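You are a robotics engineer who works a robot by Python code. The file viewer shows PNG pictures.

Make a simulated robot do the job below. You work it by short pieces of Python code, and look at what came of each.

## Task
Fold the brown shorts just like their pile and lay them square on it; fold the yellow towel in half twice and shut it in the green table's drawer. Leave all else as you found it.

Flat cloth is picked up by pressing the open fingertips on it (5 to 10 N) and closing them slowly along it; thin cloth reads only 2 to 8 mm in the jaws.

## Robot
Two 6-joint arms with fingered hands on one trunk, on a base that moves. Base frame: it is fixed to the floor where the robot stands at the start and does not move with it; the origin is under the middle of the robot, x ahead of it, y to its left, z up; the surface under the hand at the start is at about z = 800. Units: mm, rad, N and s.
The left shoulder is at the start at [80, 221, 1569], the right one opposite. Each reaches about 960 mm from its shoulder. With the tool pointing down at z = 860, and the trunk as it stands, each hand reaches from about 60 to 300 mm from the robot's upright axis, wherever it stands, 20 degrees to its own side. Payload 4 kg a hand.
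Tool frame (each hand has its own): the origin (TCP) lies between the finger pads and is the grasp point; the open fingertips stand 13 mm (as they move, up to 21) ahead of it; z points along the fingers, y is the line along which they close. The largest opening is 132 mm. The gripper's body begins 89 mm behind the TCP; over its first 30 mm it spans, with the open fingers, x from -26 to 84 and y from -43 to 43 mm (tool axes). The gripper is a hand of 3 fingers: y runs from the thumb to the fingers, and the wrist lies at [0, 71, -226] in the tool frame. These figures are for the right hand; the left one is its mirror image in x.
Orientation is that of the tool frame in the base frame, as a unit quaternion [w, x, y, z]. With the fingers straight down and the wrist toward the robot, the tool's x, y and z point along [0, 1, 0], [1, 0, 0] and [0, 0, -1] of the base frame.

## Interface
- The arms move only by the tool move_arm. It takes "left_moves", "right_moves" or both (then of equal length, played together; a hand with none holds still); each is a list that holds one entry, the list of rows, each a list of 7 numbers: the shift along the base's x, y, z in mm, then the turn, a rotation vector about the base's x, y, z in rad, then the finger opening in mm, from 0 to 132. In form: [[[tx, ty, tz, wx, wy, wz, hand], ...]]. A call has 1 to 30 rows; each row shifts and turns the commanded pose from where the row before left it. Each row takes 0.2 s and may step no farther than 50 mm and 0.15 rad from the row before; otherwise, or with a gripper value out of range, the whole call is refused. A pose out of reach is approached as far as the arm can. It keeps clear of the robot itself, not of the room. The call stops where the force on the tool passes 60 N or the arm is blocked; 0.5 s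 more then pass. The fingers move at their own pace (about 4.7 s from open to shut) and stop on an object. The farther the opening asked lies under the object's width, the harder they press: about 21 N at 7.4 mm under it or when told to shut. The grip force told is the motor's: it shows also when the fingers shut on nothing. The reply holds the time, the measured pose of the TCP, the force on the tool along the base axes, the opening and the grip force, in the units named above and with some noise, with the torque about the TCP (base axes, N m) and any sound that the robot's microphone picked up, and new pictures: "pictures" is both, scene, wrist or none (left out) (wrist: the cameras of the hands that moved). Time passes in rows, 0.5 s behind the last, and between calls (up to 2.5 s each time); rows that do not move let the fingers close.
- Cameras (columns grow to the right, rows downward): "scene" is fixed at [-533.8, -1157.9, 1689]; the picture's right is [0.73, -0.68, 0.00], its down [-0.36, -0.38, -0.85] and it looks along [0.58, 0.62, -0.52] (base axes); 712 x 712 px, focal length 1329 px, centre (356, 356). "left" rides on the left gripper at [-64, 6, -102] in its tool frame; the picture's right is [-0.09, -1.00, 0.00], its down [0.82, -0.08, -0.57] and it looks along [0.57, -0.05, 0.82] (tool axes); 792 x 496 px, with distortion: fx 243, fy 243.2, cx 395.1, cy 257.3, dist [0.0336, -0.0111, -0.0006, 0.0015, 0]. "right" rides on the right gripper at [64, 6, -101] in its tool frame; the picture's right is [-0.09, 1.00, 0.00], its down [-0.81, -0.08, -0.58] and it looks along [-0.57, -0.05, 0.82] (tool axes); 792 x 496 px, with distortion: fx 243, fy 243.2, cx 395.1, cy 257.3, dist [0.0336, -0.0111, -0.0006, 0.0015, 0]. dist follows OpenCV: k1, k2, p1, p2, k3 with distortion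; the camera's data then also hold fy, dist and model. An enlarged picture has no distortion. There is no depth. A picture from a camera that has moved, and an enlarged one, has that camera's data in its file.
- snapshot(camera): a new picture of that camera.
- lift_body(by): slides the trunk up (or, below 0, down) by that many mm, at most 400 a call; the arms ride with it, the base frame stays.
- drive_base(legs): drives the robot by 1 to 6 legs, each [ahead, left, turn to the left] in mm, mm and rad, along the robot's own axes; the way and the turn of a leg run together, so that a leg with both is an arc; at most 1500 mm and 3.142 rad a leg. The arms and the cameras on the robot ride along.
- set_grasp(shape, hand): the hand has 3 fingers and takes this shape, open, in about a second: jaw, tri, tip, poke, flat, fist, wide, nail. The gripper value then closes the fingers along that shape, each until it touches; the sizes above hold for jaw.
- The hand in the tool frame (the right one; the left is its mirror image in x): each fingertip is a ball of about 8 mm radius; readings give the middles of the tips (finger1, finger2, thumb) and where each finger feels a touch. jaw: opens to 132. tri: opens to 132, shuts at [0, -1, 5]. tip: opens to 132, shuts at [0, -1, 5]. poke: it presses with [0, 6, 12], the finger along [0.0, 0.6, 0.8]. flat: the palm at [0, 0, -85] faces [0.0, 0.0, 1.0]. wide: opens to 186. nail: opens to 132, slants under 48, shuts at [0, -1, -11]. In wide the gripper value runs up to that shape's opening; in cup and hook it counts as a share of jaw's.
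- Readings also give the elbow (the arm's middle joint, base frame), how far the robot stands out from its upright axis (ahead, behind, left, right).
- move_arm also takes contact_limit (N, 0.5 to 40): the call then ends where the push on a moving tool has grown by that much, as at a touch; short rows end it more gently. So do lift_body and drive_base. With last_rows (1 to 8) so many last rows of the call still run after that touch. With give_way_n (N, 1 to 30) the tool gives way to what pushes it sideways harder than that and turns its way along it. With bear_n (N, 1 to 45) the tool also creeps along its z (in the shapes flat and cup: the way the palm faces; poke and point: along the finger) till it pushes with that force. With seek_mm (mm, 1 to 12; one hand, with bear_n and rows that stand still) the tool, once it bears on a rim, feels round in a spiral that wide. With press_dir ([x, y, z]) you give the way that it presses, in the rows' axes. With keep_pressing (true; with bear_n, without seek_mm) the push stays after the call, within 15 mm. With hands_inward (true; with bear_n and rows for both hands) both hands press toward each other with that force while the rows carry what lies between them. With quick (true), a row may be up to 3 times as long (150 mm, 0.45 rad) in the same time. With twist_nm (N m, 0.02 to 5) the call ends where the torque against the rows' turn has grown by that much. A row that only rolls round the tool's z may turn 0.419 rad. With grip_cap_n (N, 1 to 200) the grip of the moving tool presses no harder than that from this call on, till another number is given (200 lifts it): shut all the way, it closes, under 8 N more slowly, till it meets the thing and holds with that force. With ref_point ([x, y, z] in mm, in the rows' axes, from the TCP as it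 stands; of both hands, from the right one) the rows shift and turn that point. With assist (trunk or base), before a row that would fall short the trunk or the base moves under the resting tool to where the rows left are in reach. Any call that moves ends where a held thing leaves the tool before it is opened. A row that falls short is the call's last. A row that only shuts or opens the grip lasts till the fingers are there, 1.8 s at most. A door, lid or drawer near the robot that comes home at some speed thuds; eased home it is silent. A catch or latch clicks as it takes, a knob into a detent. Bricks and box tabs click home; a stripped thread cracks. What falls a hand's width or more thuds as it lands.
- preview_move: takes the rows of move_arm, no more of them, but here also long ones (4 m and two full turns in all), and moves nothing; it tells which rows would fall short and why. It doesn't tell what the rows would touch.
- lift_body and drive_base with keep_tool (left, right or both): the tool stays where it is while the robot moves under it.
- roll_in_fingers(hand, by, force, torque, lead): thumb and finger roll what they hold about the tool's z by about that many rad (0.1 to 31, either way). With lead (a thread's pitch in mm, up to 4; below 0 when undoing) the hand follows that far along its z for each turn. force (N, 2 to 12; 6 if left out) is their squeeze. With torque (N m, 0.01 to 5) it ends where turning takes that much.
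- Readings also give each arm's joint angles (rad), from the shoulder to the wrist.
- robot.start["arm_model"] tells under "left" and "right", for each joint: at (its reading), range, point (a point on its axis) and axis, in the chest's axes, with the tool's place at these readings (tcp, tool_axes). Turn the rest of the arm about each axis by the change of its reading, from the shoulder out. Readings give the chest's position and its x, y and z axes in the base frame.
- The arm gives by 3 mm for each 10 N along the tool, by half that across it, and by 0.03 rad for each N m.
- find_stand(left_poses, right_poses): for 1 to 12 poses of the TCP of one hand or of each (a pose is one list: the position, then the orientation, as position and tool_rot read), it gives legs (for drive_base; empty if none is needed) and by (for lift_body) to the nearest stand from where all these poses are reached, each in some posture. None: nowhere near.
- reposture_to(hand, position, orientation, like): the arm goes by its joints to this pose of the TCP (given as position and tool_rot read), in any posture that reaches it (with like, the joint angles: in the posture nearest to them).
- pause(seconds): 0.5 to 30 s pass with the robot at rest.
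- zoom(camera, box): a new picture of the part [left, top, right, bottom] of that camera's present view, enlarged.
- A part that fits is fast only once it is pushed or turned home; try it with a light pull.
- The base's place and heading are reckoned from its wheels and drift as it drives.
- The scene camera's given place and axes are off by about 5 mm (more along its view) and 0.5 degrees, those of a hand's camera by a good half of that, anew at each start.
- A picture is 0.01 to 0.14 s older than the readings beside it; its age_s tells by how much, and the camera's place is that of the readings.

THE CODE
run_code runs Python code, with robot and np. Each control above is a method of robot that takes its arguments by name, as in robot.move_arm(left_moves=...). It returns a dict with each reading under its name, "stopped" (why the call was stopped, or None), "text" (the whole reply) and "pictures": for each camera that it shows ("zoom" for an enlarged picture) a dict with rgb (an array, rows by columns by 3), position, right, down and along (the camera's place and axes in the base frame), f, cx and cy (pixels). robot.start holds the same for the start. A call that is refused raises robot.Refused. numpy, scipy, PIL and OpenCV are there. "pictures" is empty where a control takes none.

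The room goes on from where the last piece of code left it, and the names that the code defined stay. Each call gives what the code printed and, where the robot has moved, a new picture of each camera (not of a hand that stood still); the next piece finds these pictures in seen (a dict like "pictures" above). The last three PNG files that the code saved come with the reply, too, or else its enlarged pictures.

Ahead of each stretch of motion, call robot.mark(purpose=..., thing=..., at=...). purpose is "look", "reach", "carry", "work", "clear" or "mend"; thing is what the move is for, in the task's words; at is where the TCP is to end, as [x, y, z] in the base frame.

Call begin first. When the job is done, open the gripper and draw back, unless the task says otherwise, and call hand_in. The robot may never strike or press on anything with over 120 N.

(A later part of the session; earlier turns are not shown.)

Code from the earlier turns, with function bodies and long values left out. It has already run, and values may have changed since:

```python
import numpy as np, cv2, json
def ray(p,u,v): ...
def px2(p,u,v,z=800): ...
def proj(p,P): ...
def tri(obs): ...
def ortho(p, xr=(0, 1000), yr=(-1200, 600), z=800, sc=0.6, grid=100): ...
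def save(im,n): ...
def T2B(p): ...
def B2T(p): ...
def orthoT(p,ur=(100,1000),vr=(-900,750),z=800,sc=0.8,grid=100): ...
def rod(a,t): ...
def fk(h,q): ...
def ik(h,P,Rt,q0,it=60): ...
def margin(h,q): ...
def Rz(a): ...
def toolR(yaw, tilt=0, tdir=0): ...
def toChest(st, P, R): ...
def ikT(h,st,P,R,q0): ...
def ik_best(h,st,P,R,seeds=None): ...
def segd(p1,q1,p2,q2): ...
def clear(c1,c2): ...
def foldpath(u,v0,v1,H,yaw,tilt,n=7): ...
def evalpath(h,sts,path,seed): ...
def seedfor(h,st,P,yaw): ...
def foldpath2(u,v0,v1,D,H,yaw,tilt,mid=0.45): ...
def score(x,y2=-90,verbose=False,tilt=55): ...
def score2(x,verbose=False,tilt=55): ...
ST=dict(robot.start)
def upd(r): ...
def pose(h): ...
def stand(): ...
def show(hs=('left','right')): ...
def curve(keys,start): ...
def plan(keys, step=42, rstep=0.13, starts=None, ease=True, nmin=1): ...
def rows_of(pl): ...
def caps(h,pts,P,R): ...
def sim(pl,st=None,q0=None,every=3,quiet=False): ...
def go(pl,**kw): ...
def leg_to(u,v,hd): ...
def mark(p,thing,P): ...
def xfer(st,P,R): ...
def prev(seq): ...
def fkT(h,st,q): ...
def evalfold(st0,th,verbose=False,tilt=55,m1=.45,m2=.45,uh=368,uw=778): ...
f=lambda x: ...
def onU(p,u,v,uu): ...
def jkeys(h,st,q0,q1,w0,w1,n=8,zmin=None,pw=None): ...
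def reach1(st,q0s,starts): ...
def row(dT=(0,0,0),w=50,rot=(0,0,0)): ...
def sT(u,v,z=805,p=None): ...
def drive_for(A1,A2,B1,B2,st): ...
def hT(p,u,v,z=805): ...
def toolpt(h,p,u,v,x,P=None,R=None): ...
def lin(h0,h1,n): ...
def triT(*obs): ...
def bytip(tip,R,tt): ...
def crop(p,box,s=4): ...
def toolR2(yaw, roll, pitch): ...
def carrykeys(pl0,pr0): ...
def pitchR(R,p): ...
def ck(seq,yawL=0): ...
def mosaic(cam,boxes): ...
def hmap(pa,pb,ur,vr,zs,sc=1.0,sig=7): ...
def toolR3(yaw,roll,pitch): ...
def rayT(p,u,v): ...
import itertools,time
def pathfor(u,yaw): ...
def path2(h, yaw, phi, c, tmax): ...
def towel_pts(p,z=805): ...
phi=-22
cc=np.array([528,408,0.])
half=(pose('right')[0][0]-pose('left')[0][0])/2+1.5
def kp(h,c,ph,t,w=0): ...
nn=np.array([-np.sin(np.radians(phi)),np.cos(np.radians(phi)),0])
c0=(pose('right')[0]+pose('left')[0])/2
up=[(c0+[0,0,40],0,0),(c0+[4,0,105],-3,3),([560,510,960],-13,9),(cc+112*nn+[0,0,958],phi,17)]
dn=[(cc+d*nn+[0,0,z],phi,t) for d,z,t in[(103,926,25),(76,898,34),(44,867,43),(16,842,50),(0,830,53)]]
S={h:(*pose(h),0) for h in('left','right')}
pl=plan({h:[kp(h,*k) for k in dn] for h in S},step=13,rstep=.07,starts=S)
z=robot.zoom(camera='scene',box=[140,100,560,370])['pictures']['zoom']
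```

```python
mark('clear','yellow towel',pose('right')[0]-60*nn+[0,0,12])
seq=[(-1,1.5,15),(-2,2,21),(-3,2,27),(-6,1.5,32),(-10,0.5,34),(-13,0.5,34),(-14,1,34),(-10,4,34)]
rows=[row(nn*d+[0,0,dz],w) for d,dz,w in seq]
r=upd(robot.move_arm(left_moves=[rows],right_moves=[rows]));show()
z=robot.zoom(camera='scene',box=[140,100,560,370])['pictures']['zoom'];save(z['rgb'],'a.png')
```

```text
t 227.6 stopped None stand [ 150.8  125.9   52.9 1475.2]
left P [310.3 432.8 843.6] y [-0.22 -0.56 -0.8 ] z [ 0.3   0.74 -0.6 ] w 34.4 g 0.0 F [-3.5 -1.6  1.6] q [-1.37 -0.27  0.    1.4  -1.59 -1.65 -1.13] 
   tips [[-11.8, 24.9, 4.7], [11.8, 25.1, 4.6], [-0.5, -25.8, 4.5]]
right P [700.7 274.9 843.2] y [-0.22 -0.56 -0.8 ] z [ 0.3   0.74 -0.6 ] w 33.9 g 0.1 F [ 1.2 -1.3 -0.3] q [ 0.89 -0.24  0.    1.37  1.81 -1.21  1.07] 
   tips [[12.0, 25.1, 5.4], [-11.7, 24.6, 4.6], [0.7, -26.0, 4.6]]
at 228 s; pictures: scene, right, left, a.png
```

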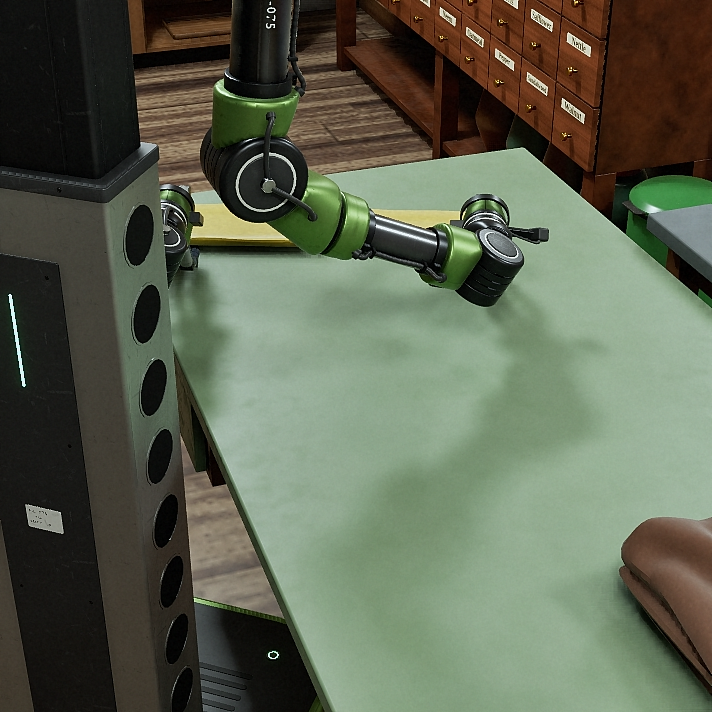

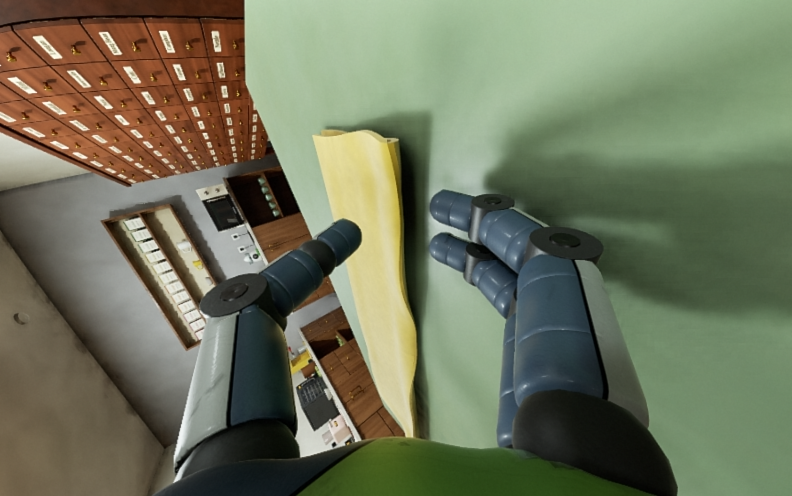

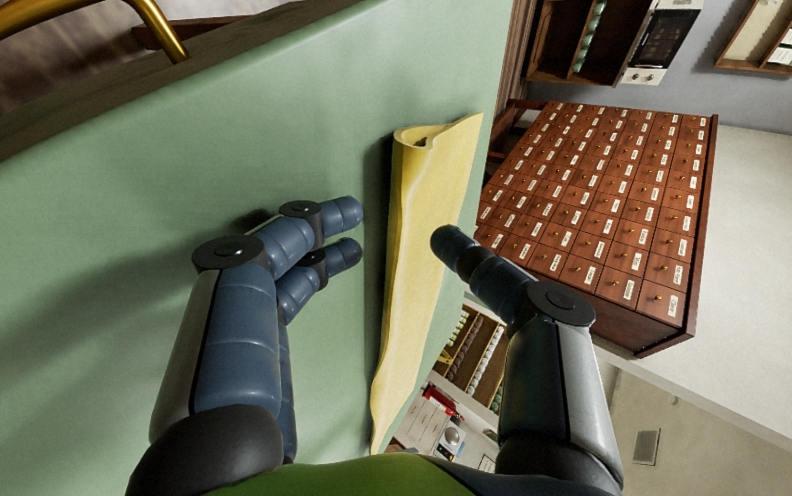

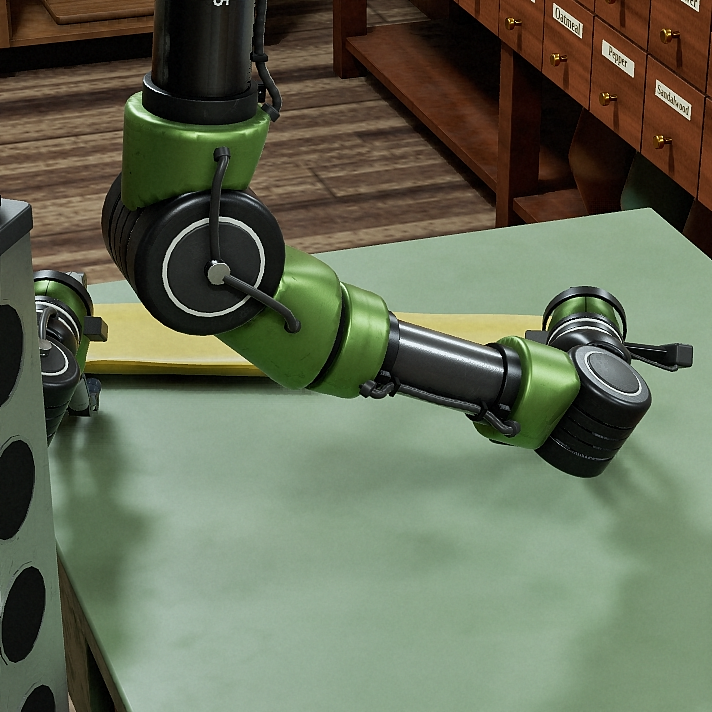

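```python
def drawer_paths(pit,hv=355):
    Rh=toolR(0,pit,180)
    L=[(np.array([u,hv,z],float),Rh) for u,z in[(130,780),(222,720),(90,720),(-45,720)]]
    Rr=[(np.array([115,v,z],float),toolR(-90,t,-90)) for v,z,t in[(470,1000,0),(470,900,0),(400,810,10),(260,680,25),(240,800,20)]]
    return L,Rr
res=[]
for a,b,th,cz,pit in itertools.product((-420,-340,-260),(230,330,430),(-15,0,20),(1250,1330),(55,70)):
    st=(a,b,th,cz);L,Rr=drawer_paths(pit)
    sd=seedfor('left',st,L[0][0],0);sd[5]=-0.6
    eL=evalpath('left',[st]*4,L,sd);eR=evalpath('right',[st]*5,Rr,seedfor('right',st,Rr[0][0],-90))
    if eL and eR:
        cl=min(clear(eL[1][-1][1],y[1]) for y in eR[1])
        res.append((min(eL[0],eR[0]),round(eL[0],2),round(eR[0],2),st,pit,round(cl),eL,eR))
res.sort(key=lambda x:-x[0])
for x in res[:24]:print(x[1:6])
```

```text
(np.float64(0.54), np.float64(0.4), (-420, 230, 0, 1330), 55, 124)
(np.float64(0.57), np.float64(0.4), (-420, 230, 0, 1330), 70, 148)
(np.float64(0.35), np.float64(0.39), (-420, 230, -15, 1250), 70, 147)
(np.float64(0.34), np.float64(0.41), (-340, 230, -15, 1330), 55, 130)
(np.float64(0.47), np.float64(0.33), (-340, 230, 0, 1330), 55, 123)
(np.float64(0.47), np.float64(0.33), (-340, 230, 0, 1330), 70, 148)
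(np.float64(0.51), np.float64(0.32), (-420, 330, -15, 1330), 55, 84)
(np.float64(0.65), np.float64(0.32), (-420, 330, -15, 1330), 70, 126)
(np.float64(0.56), np.float64(0.27), (-420, 230, 20, 1330), 55, 98)
(np.float64(0.67), np.float64(0.27), (-420, 230, 20, 1330), 70, 138)
(np.float64(0.3), np.float64(0.27), (-420, 230, 0, 1250), 55, 84)
(np.float64(0.43), np.float64(0.27), (-420, 230, 0, 1250), 70, 123)
(np.float64(0.26), np.float64(0.39), (-420, 230, -15, 1250), 55, 106)
(np.float64(0.46), np.float64(0.24), (-420, 230, -15, 1330), 55, 145)
(np.float64(0.43), np.float64(0.24), (-420, 230, -15, 1330), 70, 148)
(np.float64(0.51), np.float64(0.24), (-340, 330, -15, 1330), 55, 69)
(np.float64(0.39), np.float64(0.24), (-340, 330, -15, 1330), 70, 109)
(np.float64(0.51), np.float64(0.23), (-420, 330, 0, 1330), 55, 62)
(np.float64(0.77), np.float64(0.23), (-420, 330, 0, 1330), 70, 103)
(np.float64(0.53), np.float64(0.23), (-340, 230, 20, 1330), 55, 114)
(np.float64(0.6), np.float64(0.23), (-340, 230, 20, 1330), 70, 148)
(np.float64(0.22), np.float64(0.27), (-340, 230, -15, 1250), 55, 92)
(np.float64(0.5), np.float64(0.2), (-260, 230, 20, 1330), 55, 139)
(np.float64(0.27), np.float64(0.19), (-420, 330, -15, 1250), 55, 37)
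at 228 s; pictures: none, as the robot has not moved
```

```python
st=stand();hd=st[2]
def robT(a,l,z,st=None):
    st=st or stand();c,s=np.cos(np.radians(st[2])),np.sin(np.radians(st[2]));return np.array([st[0]+a*c-l*s,st[1]+a*s+l*c,z])
PLr=robT(450,150,950);RLr=toolR(hd,62,hd+180)
sd=seedfor('left',st,PLr,hd);sd[5]=-0.6
qL,e,_=ikT('left',st,PLr,RLr,sd);print(qL.round(2),e)
PRr=np.array([543,440,925.]);RRr=toolR(-22)
qR,e,_=ikT('right',st,PRr,RRr,seedfor('right',st,PRr,-22));print(qR.round(2),e)
keys={}
for h,q1,w in(('left',qL,40),('right',qR,66)):
    keys[h]=jkeys(h,st,ST[h+'_joint angles'],q1,34,w,n=10,pw=[1,.7,1,.6,1,1,1])
pl=plan(keys,step=40,rstep=0.14);q=sim(pl,every=2)
```

```text
[-0.34 -0.45  0.    2.12 -0.13 -1.31  0.35] 7.534284562786018e-06
[-0.06  0.12  0.    1.68  0.72 -1.88  1.57] 5.163990808020451e-06
0  l [310. 433. 844.] q[-1.37 -0.27  1.4  -1.59 -1.66 -1.13] e0.000 el1104 wr922 r [701. 275. 843.] q[ 0.88 -0.23  1.36  1.81 -1.22  1.07] e0.000 el1102 wr922 cl 153
2  l [314. 440. 843.] q[-1.3  -0.29  1.48 -1.5  -1.63 -1.03] e0.000 el1105 wr942 r [700. 300. 860.] q[ 0.82 -0.2   1.41  1.74 -1.26  1.11] e0.000 el1101 wr943 cl 150
4  l [319. 447. 845.] q[-1.21 -0.31  1.58 -1.37 -1.6  -0.89] e0.000 el1106 wr968 r [694. 331. 878.] q[ 0.73 -0.16  1.45  1.64 -1.32  1.15] e0.000 el1099 wr969 cl 152
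6  l [325. 454. 851.] q[-1.12 -0.33  1.67 -1.23 -1.57 -0.76] e0.000 el1108 wr993 r [682. 359. 891.] q[ 0.65 -0.12  1.49  1.54 -1.38  1.2 ] e0.000 el1099 wr995 cl 159
8  l [332. 463. 861.] q[-1.02 -0.35  1.76 -1.1  -1.54 -0.63] e0.000 el1110 wr1017 r [667. 383. 902.] q[ 0.56 -0.08  1.52  1.44 -1.44  1.24] e0.000 el1099 wr1020 cl 170
10  l [337. 474. 875.] q[-0.93 -0.37  1.84 -0.97 -1.51 -0.49] e0.000 el1112 wr1039 r [651. 402. 910.] q[ 0.48 -0.04  1.56  1.35 -1.5   1.29] e0.000 el1100 wr1045 cl 183
12  l [340. 487. 890.] q[-0.84 -0.39  1.91 -0.84 -1.48 -0.36] e0.000 el1113 wr1059 r [634. 418. 916.] q[ 0.39 -0.    1.59  1.25 -1.56  1.33] e0.000 el1101 wr1068 cl 198
14  l [340. 502. 907.] q[-0.75 -0.4   1.97 -0.7  -1.45 -0.22] e0.000 el1115 wr1077 r [617. 431. 920.] q[ 0.31  0.03  1.61  1.15 -1.62  1.38] e0.000 el1102 wr1090 cl 214
16  l [337. 519. 923.] q[-0.65 -0.42  2.02 -0.57 -1.41 -0.09] e0.000 el1117 wr1092 r [599. 439. 923.] q[ 0.22  0.06  1.64  1.05 -1.68  1.42] e0.000 el1104 wr1110 cl 226
18  l [330. 537. 937.] q[-0.56 -0.43  2.07 -0.44 -1.38  0.05] e0.000 el1118 wr1104 r [582. 445. 926.] q[ 0.13  0.09  1.66  0.95 -1.74  1.47] e0.000 el1105 wr1127 cl 217
20  l [320. 555. 947.] q[-0.46 -0.44  2.1  -0.3  -1.35  0.18] e0.000 el1119 wr1114 r [565. 445. 927.] q[ 0.05  0.11  1.67  0.85 -1.8   1.52] e0.000 el1107 wr1141 cl 205
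22  l [306. 571. 950.] q[-0.37 -0.45  2.12 -0.17 -1.32  0.32] e0.000 el1120 wr1118 r [548. 442. 926.] q[-0.04  0.12  1.68  0.75 -1.86  1.56] e0.000 el1108 wr1150 cl 178
23  l [302. 575. 950.] q[-0.34 -0.45  2.12 -0.13 -1.31  0.35] e0.000 el1121 wr1118 r [543. 440. 925.] q[-0.06  0.12  1.68  0.72 -1.88  1.57] e0.000 el1108 wr1151 cl 172
rows 23 err 0.000 margin 0.13 clear 150 maxdq 0.07
at 228 s; pictures: none, as the robot has not moved
```

```python
bump={'left':[24,42,50,50,45,36,26,16,7,0],'right':[8,14,16,14,11,8,5,3,1,0]}
k2={h:[(P+[0,0,b],R,w) for (P,R,w),b in zip(keys[h],bump[h])] for h in keys}
pl=plan(k2,step=40,rstep=0.14);q=sim(pl,quiet=True)
mark('reach','yellow towel',np.array([543,440,820.]))
r=go(pl);show()
z=robot.zoom(camera='scene',box=[140,100,560,370])['pictures']['zoom'];save(z['rgb'],'a.png')
```

```text
rows 23 err 0.000 margin 0.13 clear 135 maxdq 0.10
t 232.9 stopped None stand [ 150.8  125.9   52.9 1475.2]
left P [301.7 575.7 949.9] y [0.28 0.38 0.88] z [ 0.53  0.71 -0.47] w 39.0 g 0.1 F [-3.9 -3.   2.1] q [-0.34 -0.45  0.    2.12 -0.13 -1.32  0.35] 
   tips [[-11.9, 28.0, 5.9], [12.2, 27.8, 4.8], [0.1, -28.6, 3.7]]
right P [542.8 440.  925.1] y [ 0.93 -0.38  0.  ] z [ 0.  0. -1.] w 65.3 g 0.1 F [ 0.9 -0.3  0.7] q [-0.06  0.12  0.    1.69  0.72 -1.88  1.58] 
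   tips [[12.6, 40.8, 4.8], [-11.9, 41.6, 4.0], [1.0, -41.2, 4.0]]
at 233 s; pictures: scene, right, left, a.png
```

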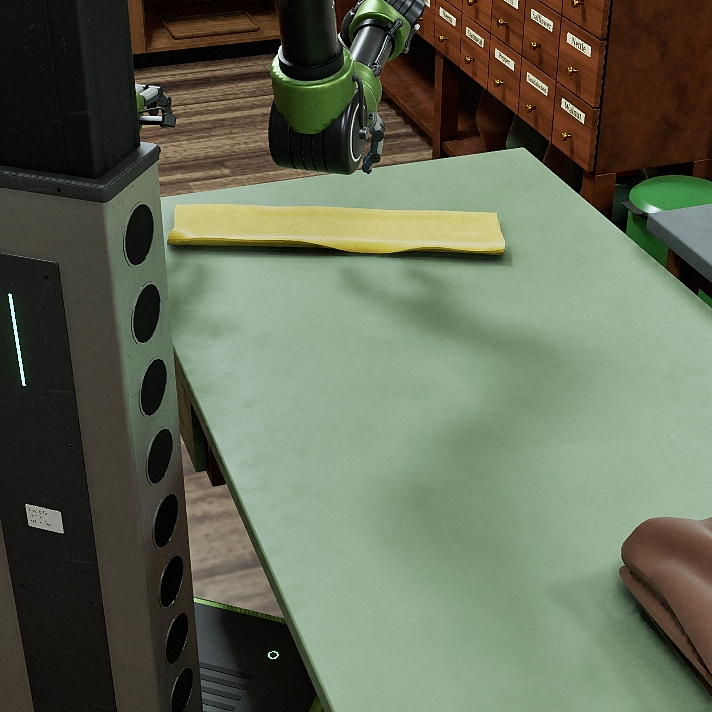

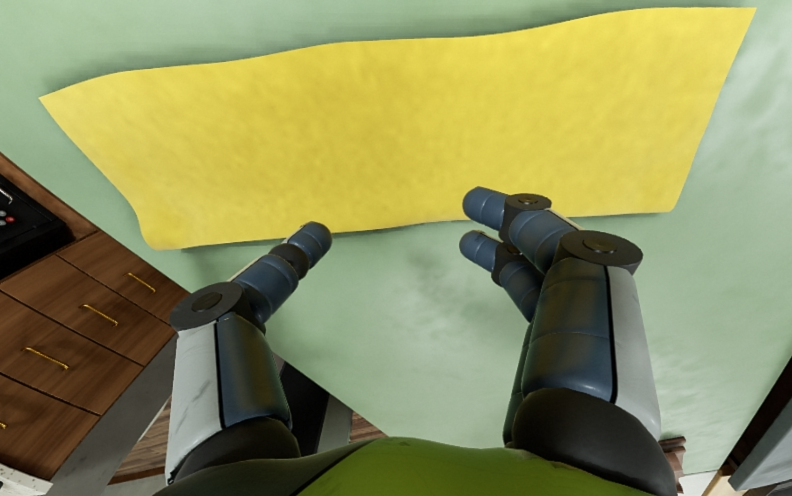

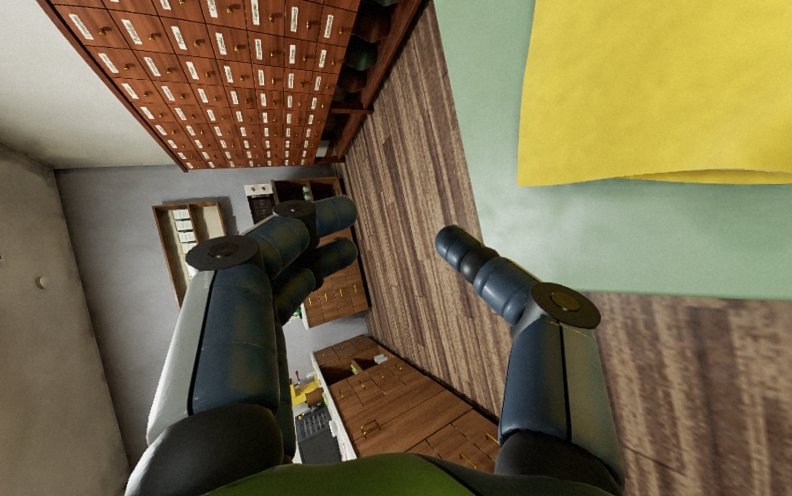

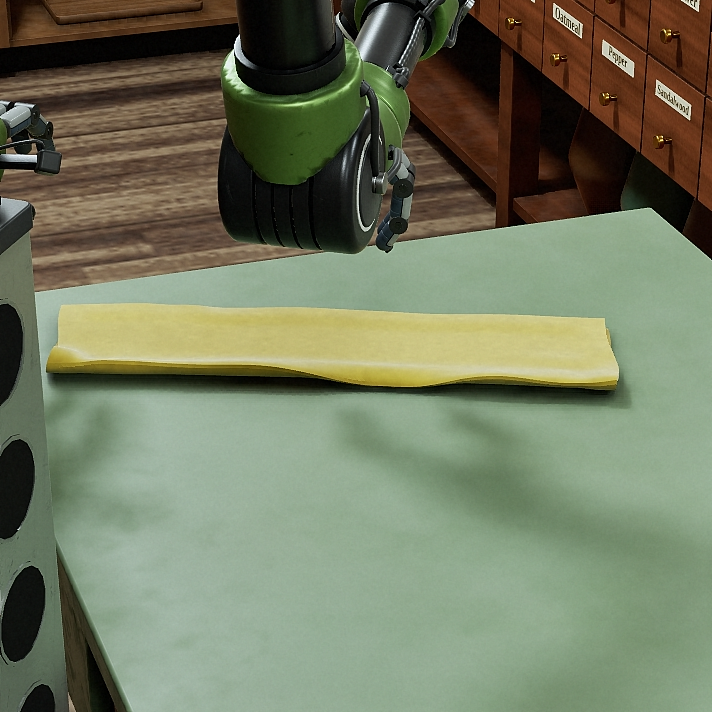

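```python
p=seen['right'];zs=z
ee=np.array([np.cos(np.radians(-22)),np.sin(np.radians(-22))]);n2=nn[:2]
def en(x): x=np.array(x[:2])-[543,440];return np.array([x@ee,x@n2]).round(1)
for nm,px,zz in[('near open',(39,98),810),('far open',(755,8),810),('near fold',(152,249),822),('far fold',(673,211),820),('mid open',(397,40),810),('mid fold',(400,227),812)]:
    print(nm,hT(p,*px,zz).round(1),en(hT(p,*px,zz)))
print('left cam near open',hT(seen['left'],517,186,810),en(hT(seen['left'],517,186,810)),triT((seen['left'],517,186),(p,39,98)))
for nm,px,zz in[('near open',(60,304),810),('far open',(604,319),810),('near fold',(48,368),815),('far fold',(619,382),815)]:
    print('scene',nm,en(hT(zs,*px,zz)))
save(orthoT(p,(230,860),(250,680),812,1.5,50),'a.png')
```

```text
near open [334.  613.1] [-258.7   82.2]
far open [793.  429.2] [235.9  83.7]
near fold [297.8 490.5] [-246.3  -45. ]
far fold [748.6 299.8] [243.2 -53. ]
mid open [584.1 518.4] [ 8.7 88. ]
mid fold [524.1 395. ] [ -0.7 -48.8]
left cam near open [329.91 607.58] [-260.3   75.6] (array([330.5, 613.3, 805.5]), array([2., 2.]))
scene near open [-255.9   60. ]
scene far open [239.5  56.4]
scene near fold [-241.8  -79. ]
scene far fold [247.5 -77.7]
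at 233 s; pictures: a.png
```

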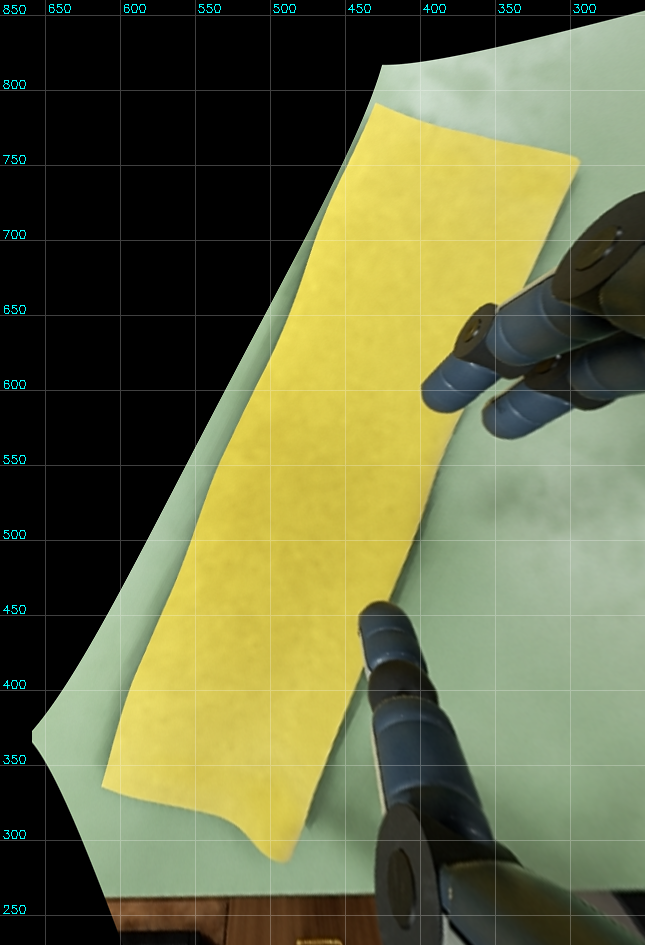

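```python
PG2=np.array([544,459,828.]);R2=toolR(-22,1,158)
pl=plan({'right':[(PG2+[0,-4,45],R2,84),(PG2,R2,84)]},step=16);sim(pl,quiet=True)
mark('reach','yellow towel',PG2+[0,0,-8])
r=go(pl);show(('right',))
mark('work','yellow towel',PG2+[0,0,-8])
rows=[row((0,0,0),84)]*4+[row((0,0,0),max(0,84-5*(i+1))) for i in range(17)]+[row((0,0,0),0)]*2
r=upd(robot.move_arm(right_moves=[rows],bear_n=8,grip_cap_n=15));show(('right',))
z=robot.zoom(camera='scene',box=[240,130,440,300])['pictures']['zoom'];save(z['rgb'],'a.png')
```

```text
rows 8 err 0.000 margin 0.13 clear 167 maxdq 0.05
t 234.9 stopped None stand [ 150.8  125.9   52.9 1475.2]
right P [544.3 459.2 828. ] y [ 0.93 -0.38  0.02] z [ 0.01 -0.01 -1.  ] w 83.4 g 0.0 F [-0.  -0.2  0.7] q [-0.09  0.17  0.    1.34  0.67 -1.63  1.41] 
   tips [[12.0, 49.8, 5.6], [-12.1, 50.1, 5.1], [-0.1, -51.1, 4.4]]
t 243.0 stopped None stand [ 150.8  125.9   52.9 1475.2]
right P [544.7 459.7 817.6] y [ 0.93 -0.38  0.02] z [ 0.01 -0.01 -1.  ] w 19.8 g 14.9 F [ 1.  -0.4  8. ] q [-0.09  0.18  0.    1.3   0.67 -1.61  1.39] 
   tips [[12.4, 14.5, 3.6], [-12.1, 15.1, 3.6], [0.0, -13.3, 2.0]]
at 243 s; pictures: scene, right, a.png
```

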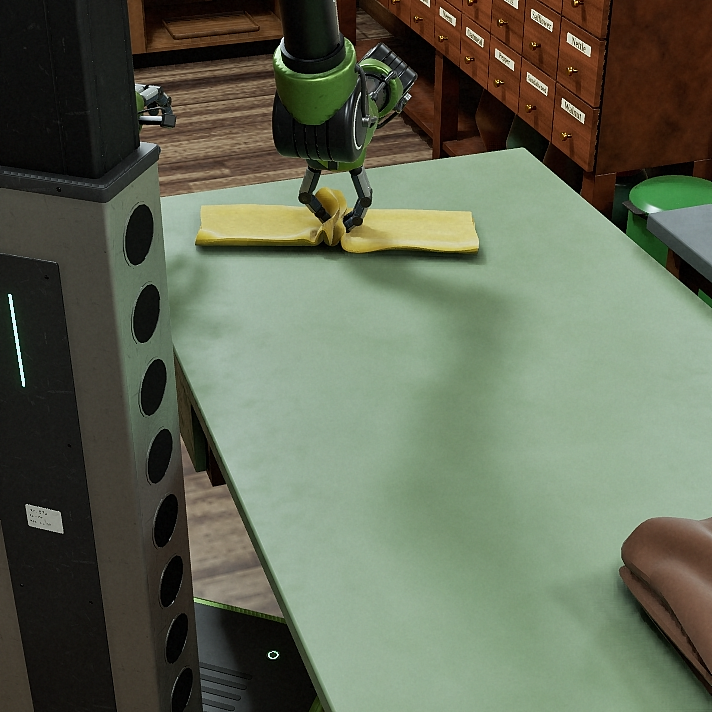

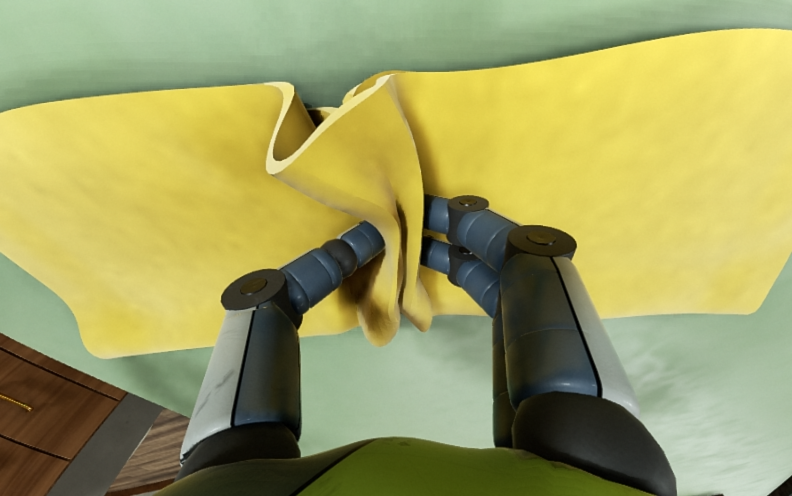

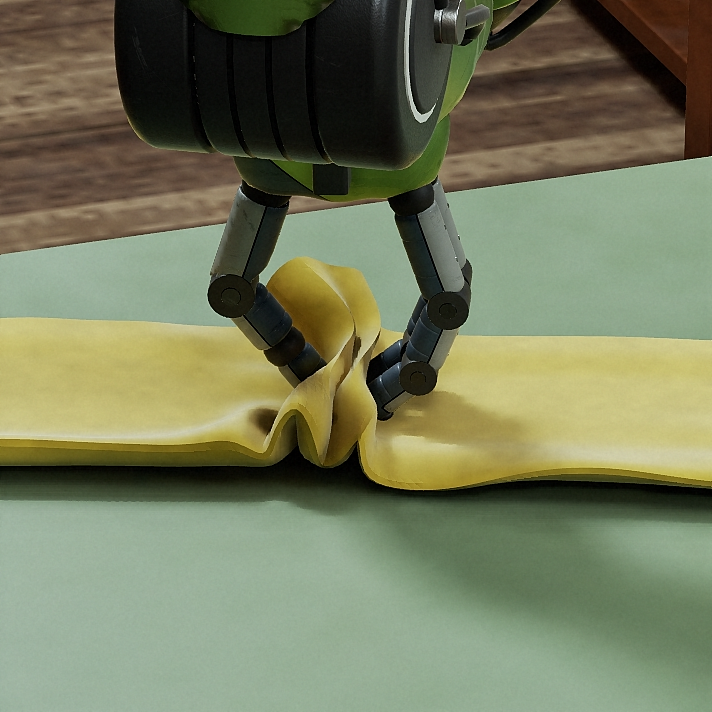

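```python
z1=robot.zoom(camera='right',box=[230,50,490,213])['pictures']['zoom'];save(z1['rgb'],'a.png')
z2=robot.zoom(camera='right',box=[290,190,510,360])['pictures']['zoom'];save(z2['rgb'],'b.png')
z3=robot.zoom(camera='scene',box=[290,175,380,265])['pictures']['zoom'];save(z3['rgb'],'c.png')
```

```text
at 243 s; pictures: a.png, b.png, c.png
```

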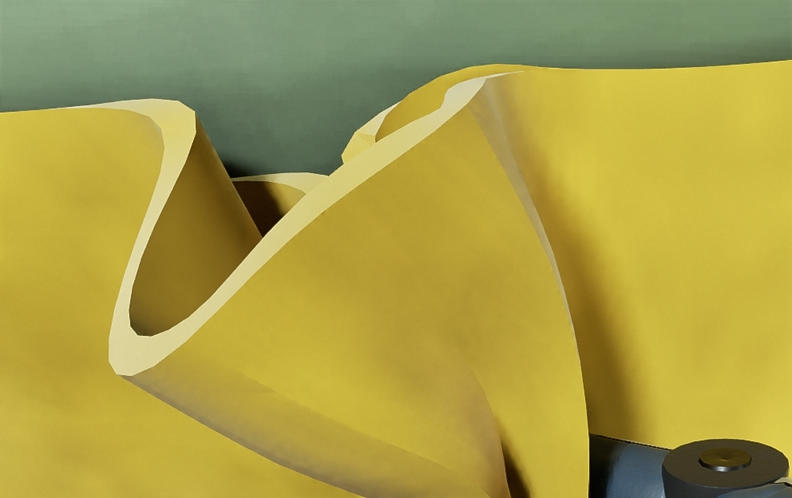

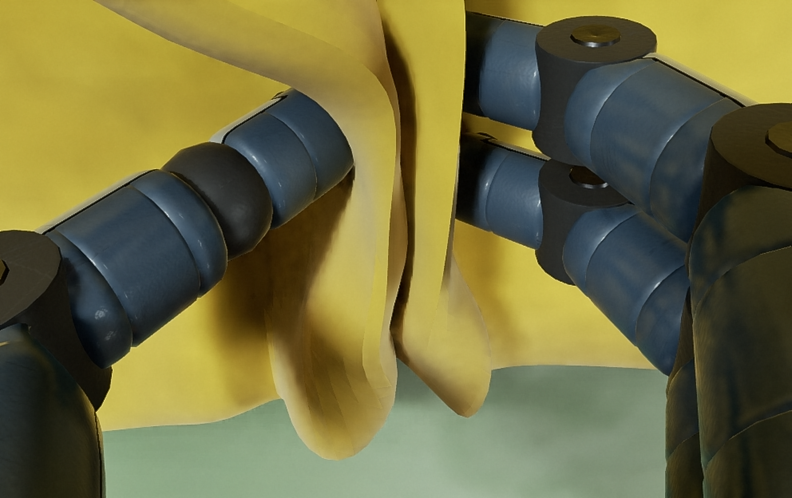

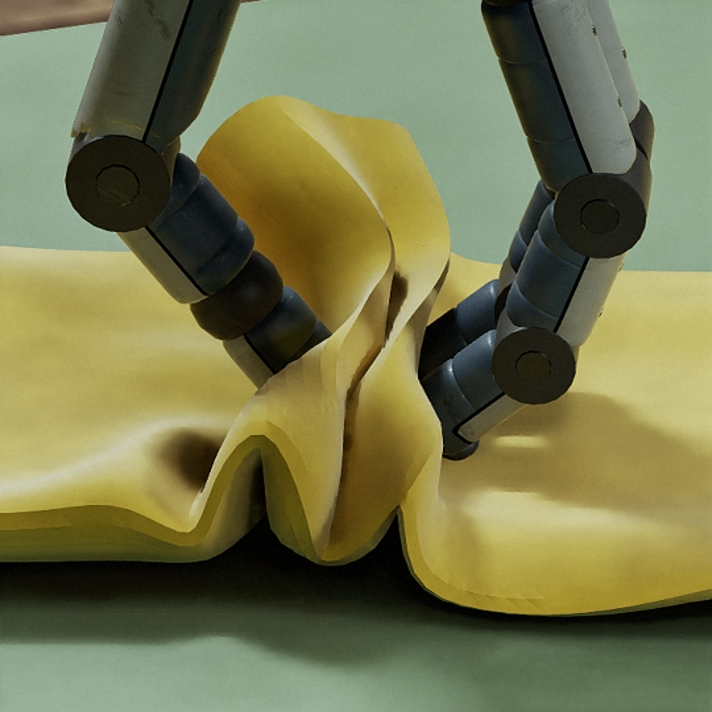

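```python
mark('work','yellow towel',pose('right')[0]+[0,0,280])
r=upd(robot.move_arm(right_moves=[[row((0,0,d),0) for d in(4,8,12,14,14,12,6)]]));show(('right',))
z1=robot.zoom(camera='right',box=[230,40,560,250])['pictures']['zoom'];save(z1['rgb'],'a.png')
z3=robot.zoom(camera='scene',box=[220,90,450,280])['pictures']['zoom'];save(z3['rgb'],'b.png')
sl=robot.snapshot(camera='left')['pictures']['left'];save(sl['rgb'],'c.png')
```

```text
t 244.9 stopped None stand [ 150.8  125.9   52.9 1475.2]
right P [544.7 458.5 885.1] y [ 0.93 -0.38  0.02] z [ 0.01 -0.01 -1.  ] w 18.9 g 14.7 F [ 0.4 -0.5 -0.3] q [-0.09  0.16  0.    1.53  0.69 -1.77  1.51] 
   tips [[12.1, 12.9, 3.4], [-12.3, 14.3, 4.1], [0.0, -13.3, 2.0]]
at 245 s; pictures: scene, right, a.png, b.png, c.png
```

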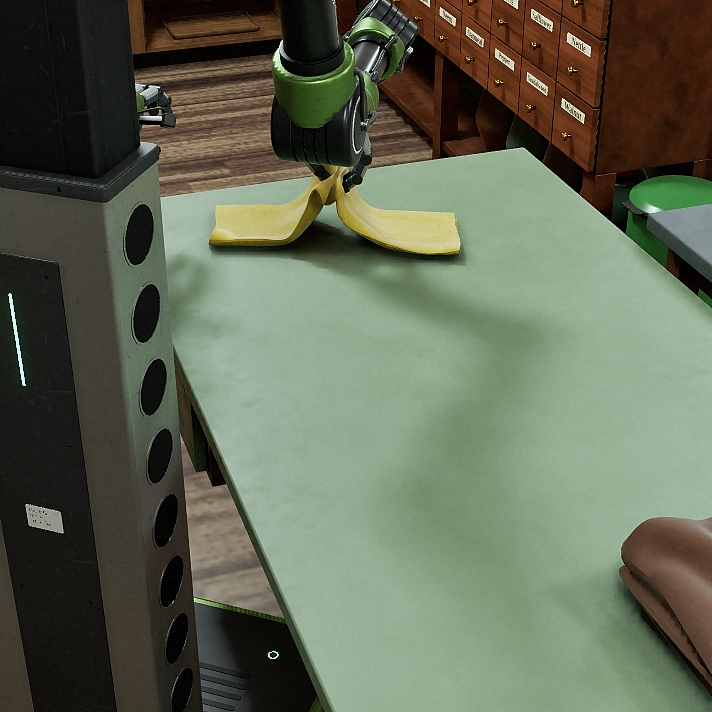

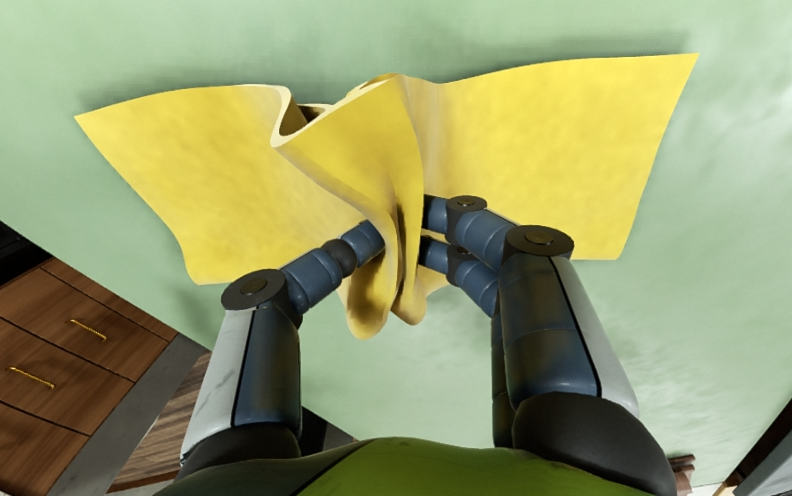

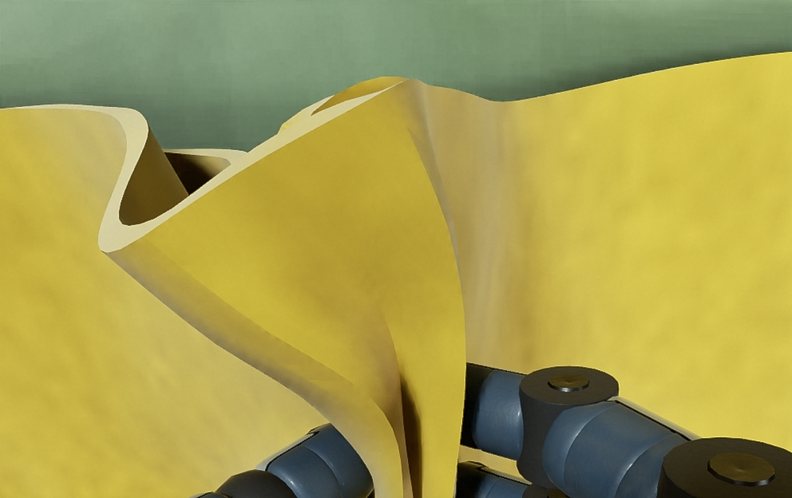

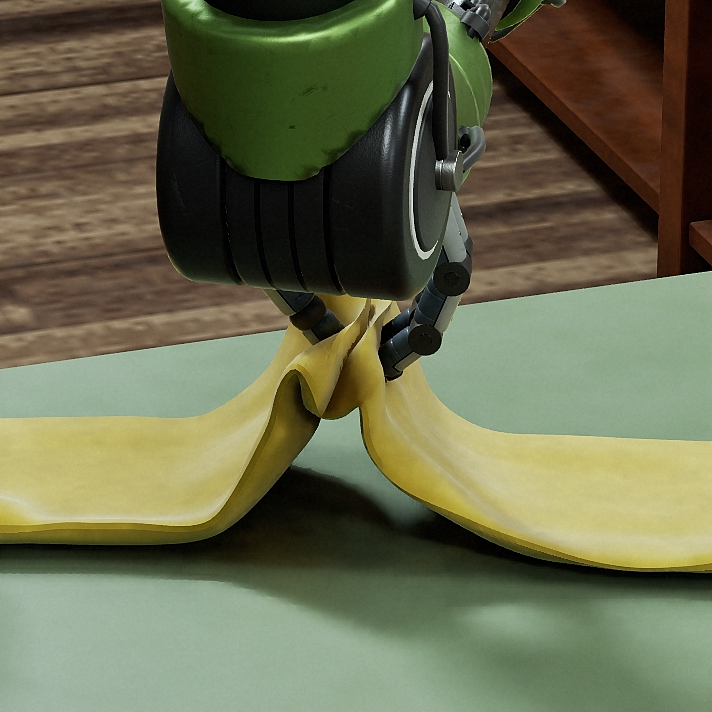

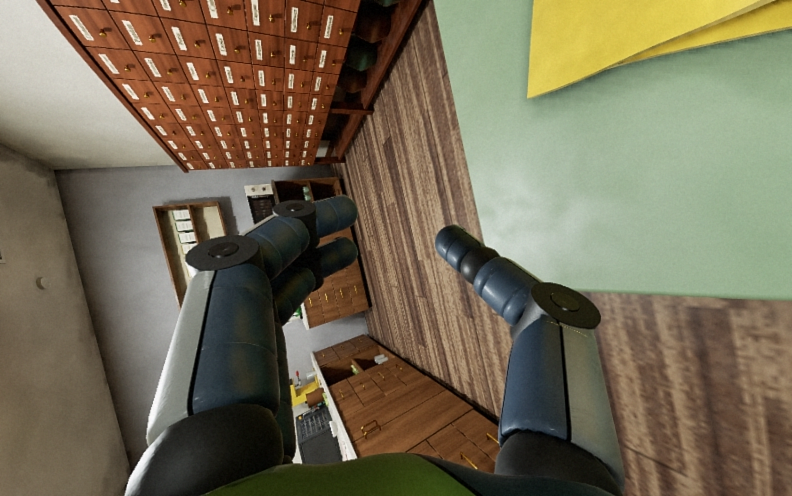

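```python
st=stand();hd=st[2]
for a,l,z,yaw,roll in[(500,-110,1065,-90,0),(540,-110,1065,-90,0),(560,-90,1065,-90,0),(540,-110,1065,-100,0),(540,-110,1065,-90,-10),(560,-110,1080,-90,-6),(580,-110,1080,-90,0)]:
    P=robT(a,l,z);R=toolR(hd+yaw,roll,hd+yaw);q,e,pts=ikT('right',st,P,R,ST['right_joint angles']);print(a,l,z,yaw,roll,P.round(),q.round(2),round(e,3))
res=[]
for a,b,cz in itertools.product((-430,-390,-350),(180,230),(1330,1370,1410)):
    st2=(a,b,0,cz);L,Rr=drawer_paths(66)
    sd=seedfor('left',st2,L[0][0],0);sd[5]=-0.6
    eL=evalpath('left',[st2]*4,L,sd);eR=evalpath('right',[st2]*5,Rr,seedfor('right',st2,Rr[0][0],-90))
    if eL and eR:print(st2,round(eL[0],2),round(eR[0],2),round(min(clear(eL[1][-1][1],y[1]) for y in eR[1])))
```

```text
500 -110 1065 -90 0 [ 540.  459. 1065.] [-0.09  0.23  0.    1.97  0.78 -1.99  2.07] 0.0
540 -110 1065 -90 0 [ 564.  491. 1065.] [-0.08  0.32  0.    1.83  0.77 -1.96  2.03] 0.0
560 -90 1065 -90 0 [ 560.  519. 1065.] [-0.12  0.38  0.    1.75  0.75 -1.92  2.03] 0.0
540 -110 1065 -100 0 [ 564.  491. 1065.] [-0.09  0.29  0.    1.88  0.71 -1.87  2.16] 0.0
540 -110 1065 -90 -10 [ 564.  491. 1065.] [-0.17  0.35  0.    1.83  0.58 -2.01  2.03] 0.001
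560 -110 1080 -90 -6 [ 576.  507. 1080.] [-0.13  0.4   0.    1.78  0.66 -2.    2.04] 0.0
580 -110 1080 -90 0 [ 588.  523. 1080.] [-0.08  0.44  0.    1.71  0.76 -1.95  2.01] 0.0
(-430, 180, 0, 1330) 0.54 0.52 148
(-430, 180, 0, 1370) 0.58 0.24 148
(-430, 230, 0, 1330) 0.6 0.42 148
(-430, 230, 0, 1370) 0.64 0.35 148
(-390, 180, 0, 1330) 0.45 0.47 148
(-390, 180, 0, 1370) 0.5 0.52 148
(-390, 180, 0, 1410) 0.53 0.16 148
(-390, 230, 0, 1330) 0.53 0.37 148
(-390, 230, 0, 1370) 0.57 0.45 148
(-390, 230, 0, 1410) 0.61 0.28 148
(-350, 180, 0, 1330) 0.37 0.43 148
(-350, 180, 0, 1370) 0.42 0.48 148
(-350, 180, 0, 1410) 0.49 0.45 148
(-350, 230, 0, 1330) 0.47 0.34 148
(-350, 230, 0, 1370) 0.52 0.42 148
(-350, 230, 0, 1410) 0.57 0.5 148
at 245 s; pictures: none, as the robot has not moved
```

```python
S={'right':(*pose('right'),0)}
Pc=robT(508,-75,1075)
keys={'right':[(np.array([544,461,960.]),toolR(-27),0),(np.array([537,470,1030.]),toolR(-42),0),(Pc,toolR(hd-110),0)]}
pl=plan(keys,step=22,rstep=.08,starts=S);q=sim(pl,every=2)
r=go(pl);show(('right',))
z3=robot.zoom(camera='scene',box=[200,0,460,260])['pictures']['zoom'];save(z3['rgb'],'b.png')
sl=robot.snapshot(camera='left')['pictures']['left'];save(sl['rgb'],'c.png')
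```

```text
0  r [545. 458. 885.] q[-0.09  0.16  1.52  0.69 -1.77  1.51] e0.000 el1112 wr1112 cl 167
2  r [545. 459. 915.] q[-0.09  0.16  1.61  0.71 -1.81  1.59] e0.000 el1112 wr1142 cl 169
4  r [544. 461. 955.] q[-0.09  0.17  1.71  0.73 -1.87  1.7 ] e0.000 el1113 wr1181 cl 176
6  r [542. 464. 995.] q[-0.09  0.18  1.82  0.74 -1.87  1.89] e0.000 el1113 wr1221 cl 181
8  r [ 537.  470. 1032.] q[-0.11  0.19  1.91  0.72 -1.85  2.07] e0.000 el1115 wr1257 cl 182
10  r [ 527.  478. 1059.] q[-0.15  0.21  1.98  0.66 -1.82  2.25] e0.000 el1117 wr1285 cl 181
12  r [ 517.  486. 1075.] q[-0.19  0.22  2.02  0.6  -1.79  2.38] e0.000 el1118 wr1301 cl 178
rows 12 err 0.000 margin 0.14 clear 167 maxdq 0.10
t 248.6 stopped None stand [ 150.8  125.9   52.9 1475.2]
right P [ 516.6  486.3 1075.1] y [ 0.55 -0.84  0.  ] z [ 0. -0. -1.] w 15.2 g 15.0 F [ 0.3 -0.2 -0.6] q [-0.19  0.22  0.    2.03  0.6  -1.8   2.38] 
   tips [[12.0, 12.0, 3.2], [-12.3, 14.3, 4.1], [-0.2, -11.4, 2.1]]
at 250 s; pictures: scene, right, b.png, c.png
```

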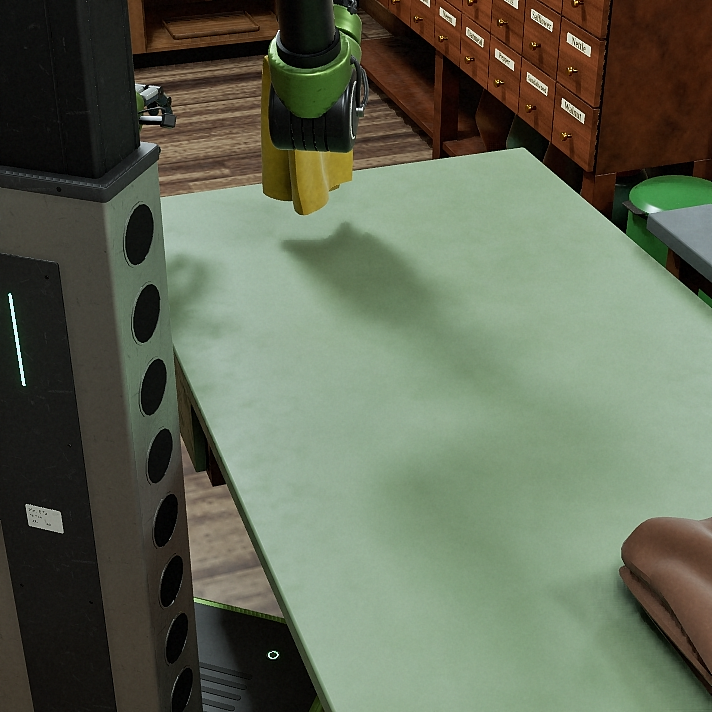

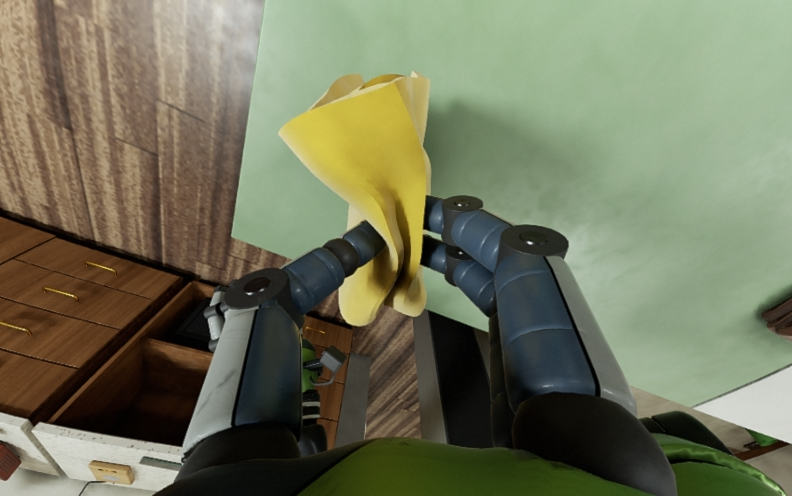

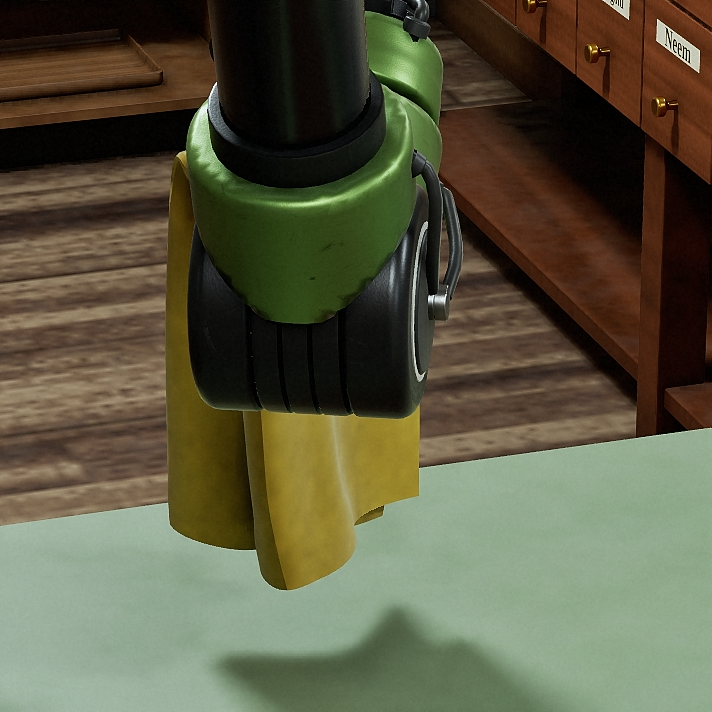

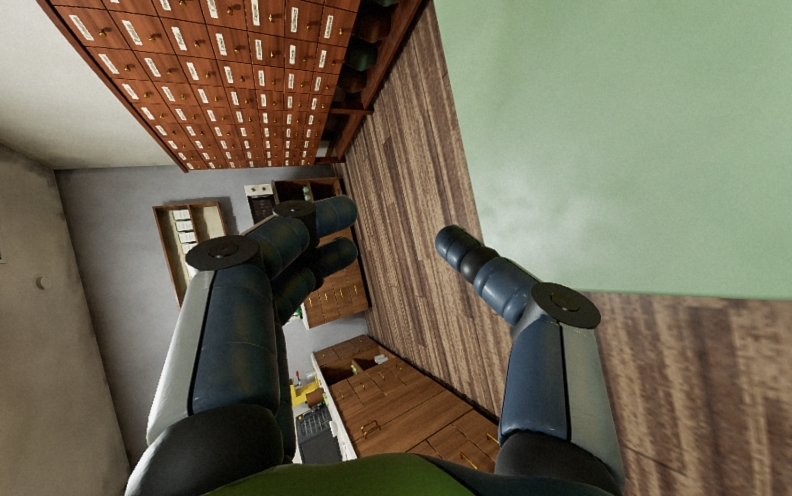

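```python
mark('carry','yellow towel',np.array([145,150,1000.]))
r=upd(robot.drive_base(legs=[leg_to(-362,225,0)]));show()
z3=robot.zoom(camera='scene',box=[0,60,330,480])['pictures']['zoom'];save(z3['rgb'],'a.png')
```

```text
t 253.9 stopped None stand [-360.9  218.3    2.4 1475.2]
left P [ 82.4 383.7 950.2] y [0.47 0.01 0.88] z [ 0.88  0.03 -0.47] w 39.0 g 0.0 F [-4.3  1.   1.7] q [-0.35 -0.45  0.    2.12 -0.13 -1.32  0.35] 
   tips [[-11.9, 28.0, 5.9], [12.2, 27.8, 4.8], [0.1, -28.6, 3.7]]
right P [ 148.5  161.2 1075.2] y [-0.31 -0.95  0.  ] z [ 0. -0. -1.] w 14.1 g 15.6 F [-0.1 -0.5 -0.7] q [-0.19  0.22  0.    2.03  0.59 -1.79  2.39] 
   tips [[11.8, 12.0, 3.4], [-12.2, 13.0, 4.7], [-0.4, -10.7, 2.7]]
at 255 s; pictures: scene, right, left, a.png
```

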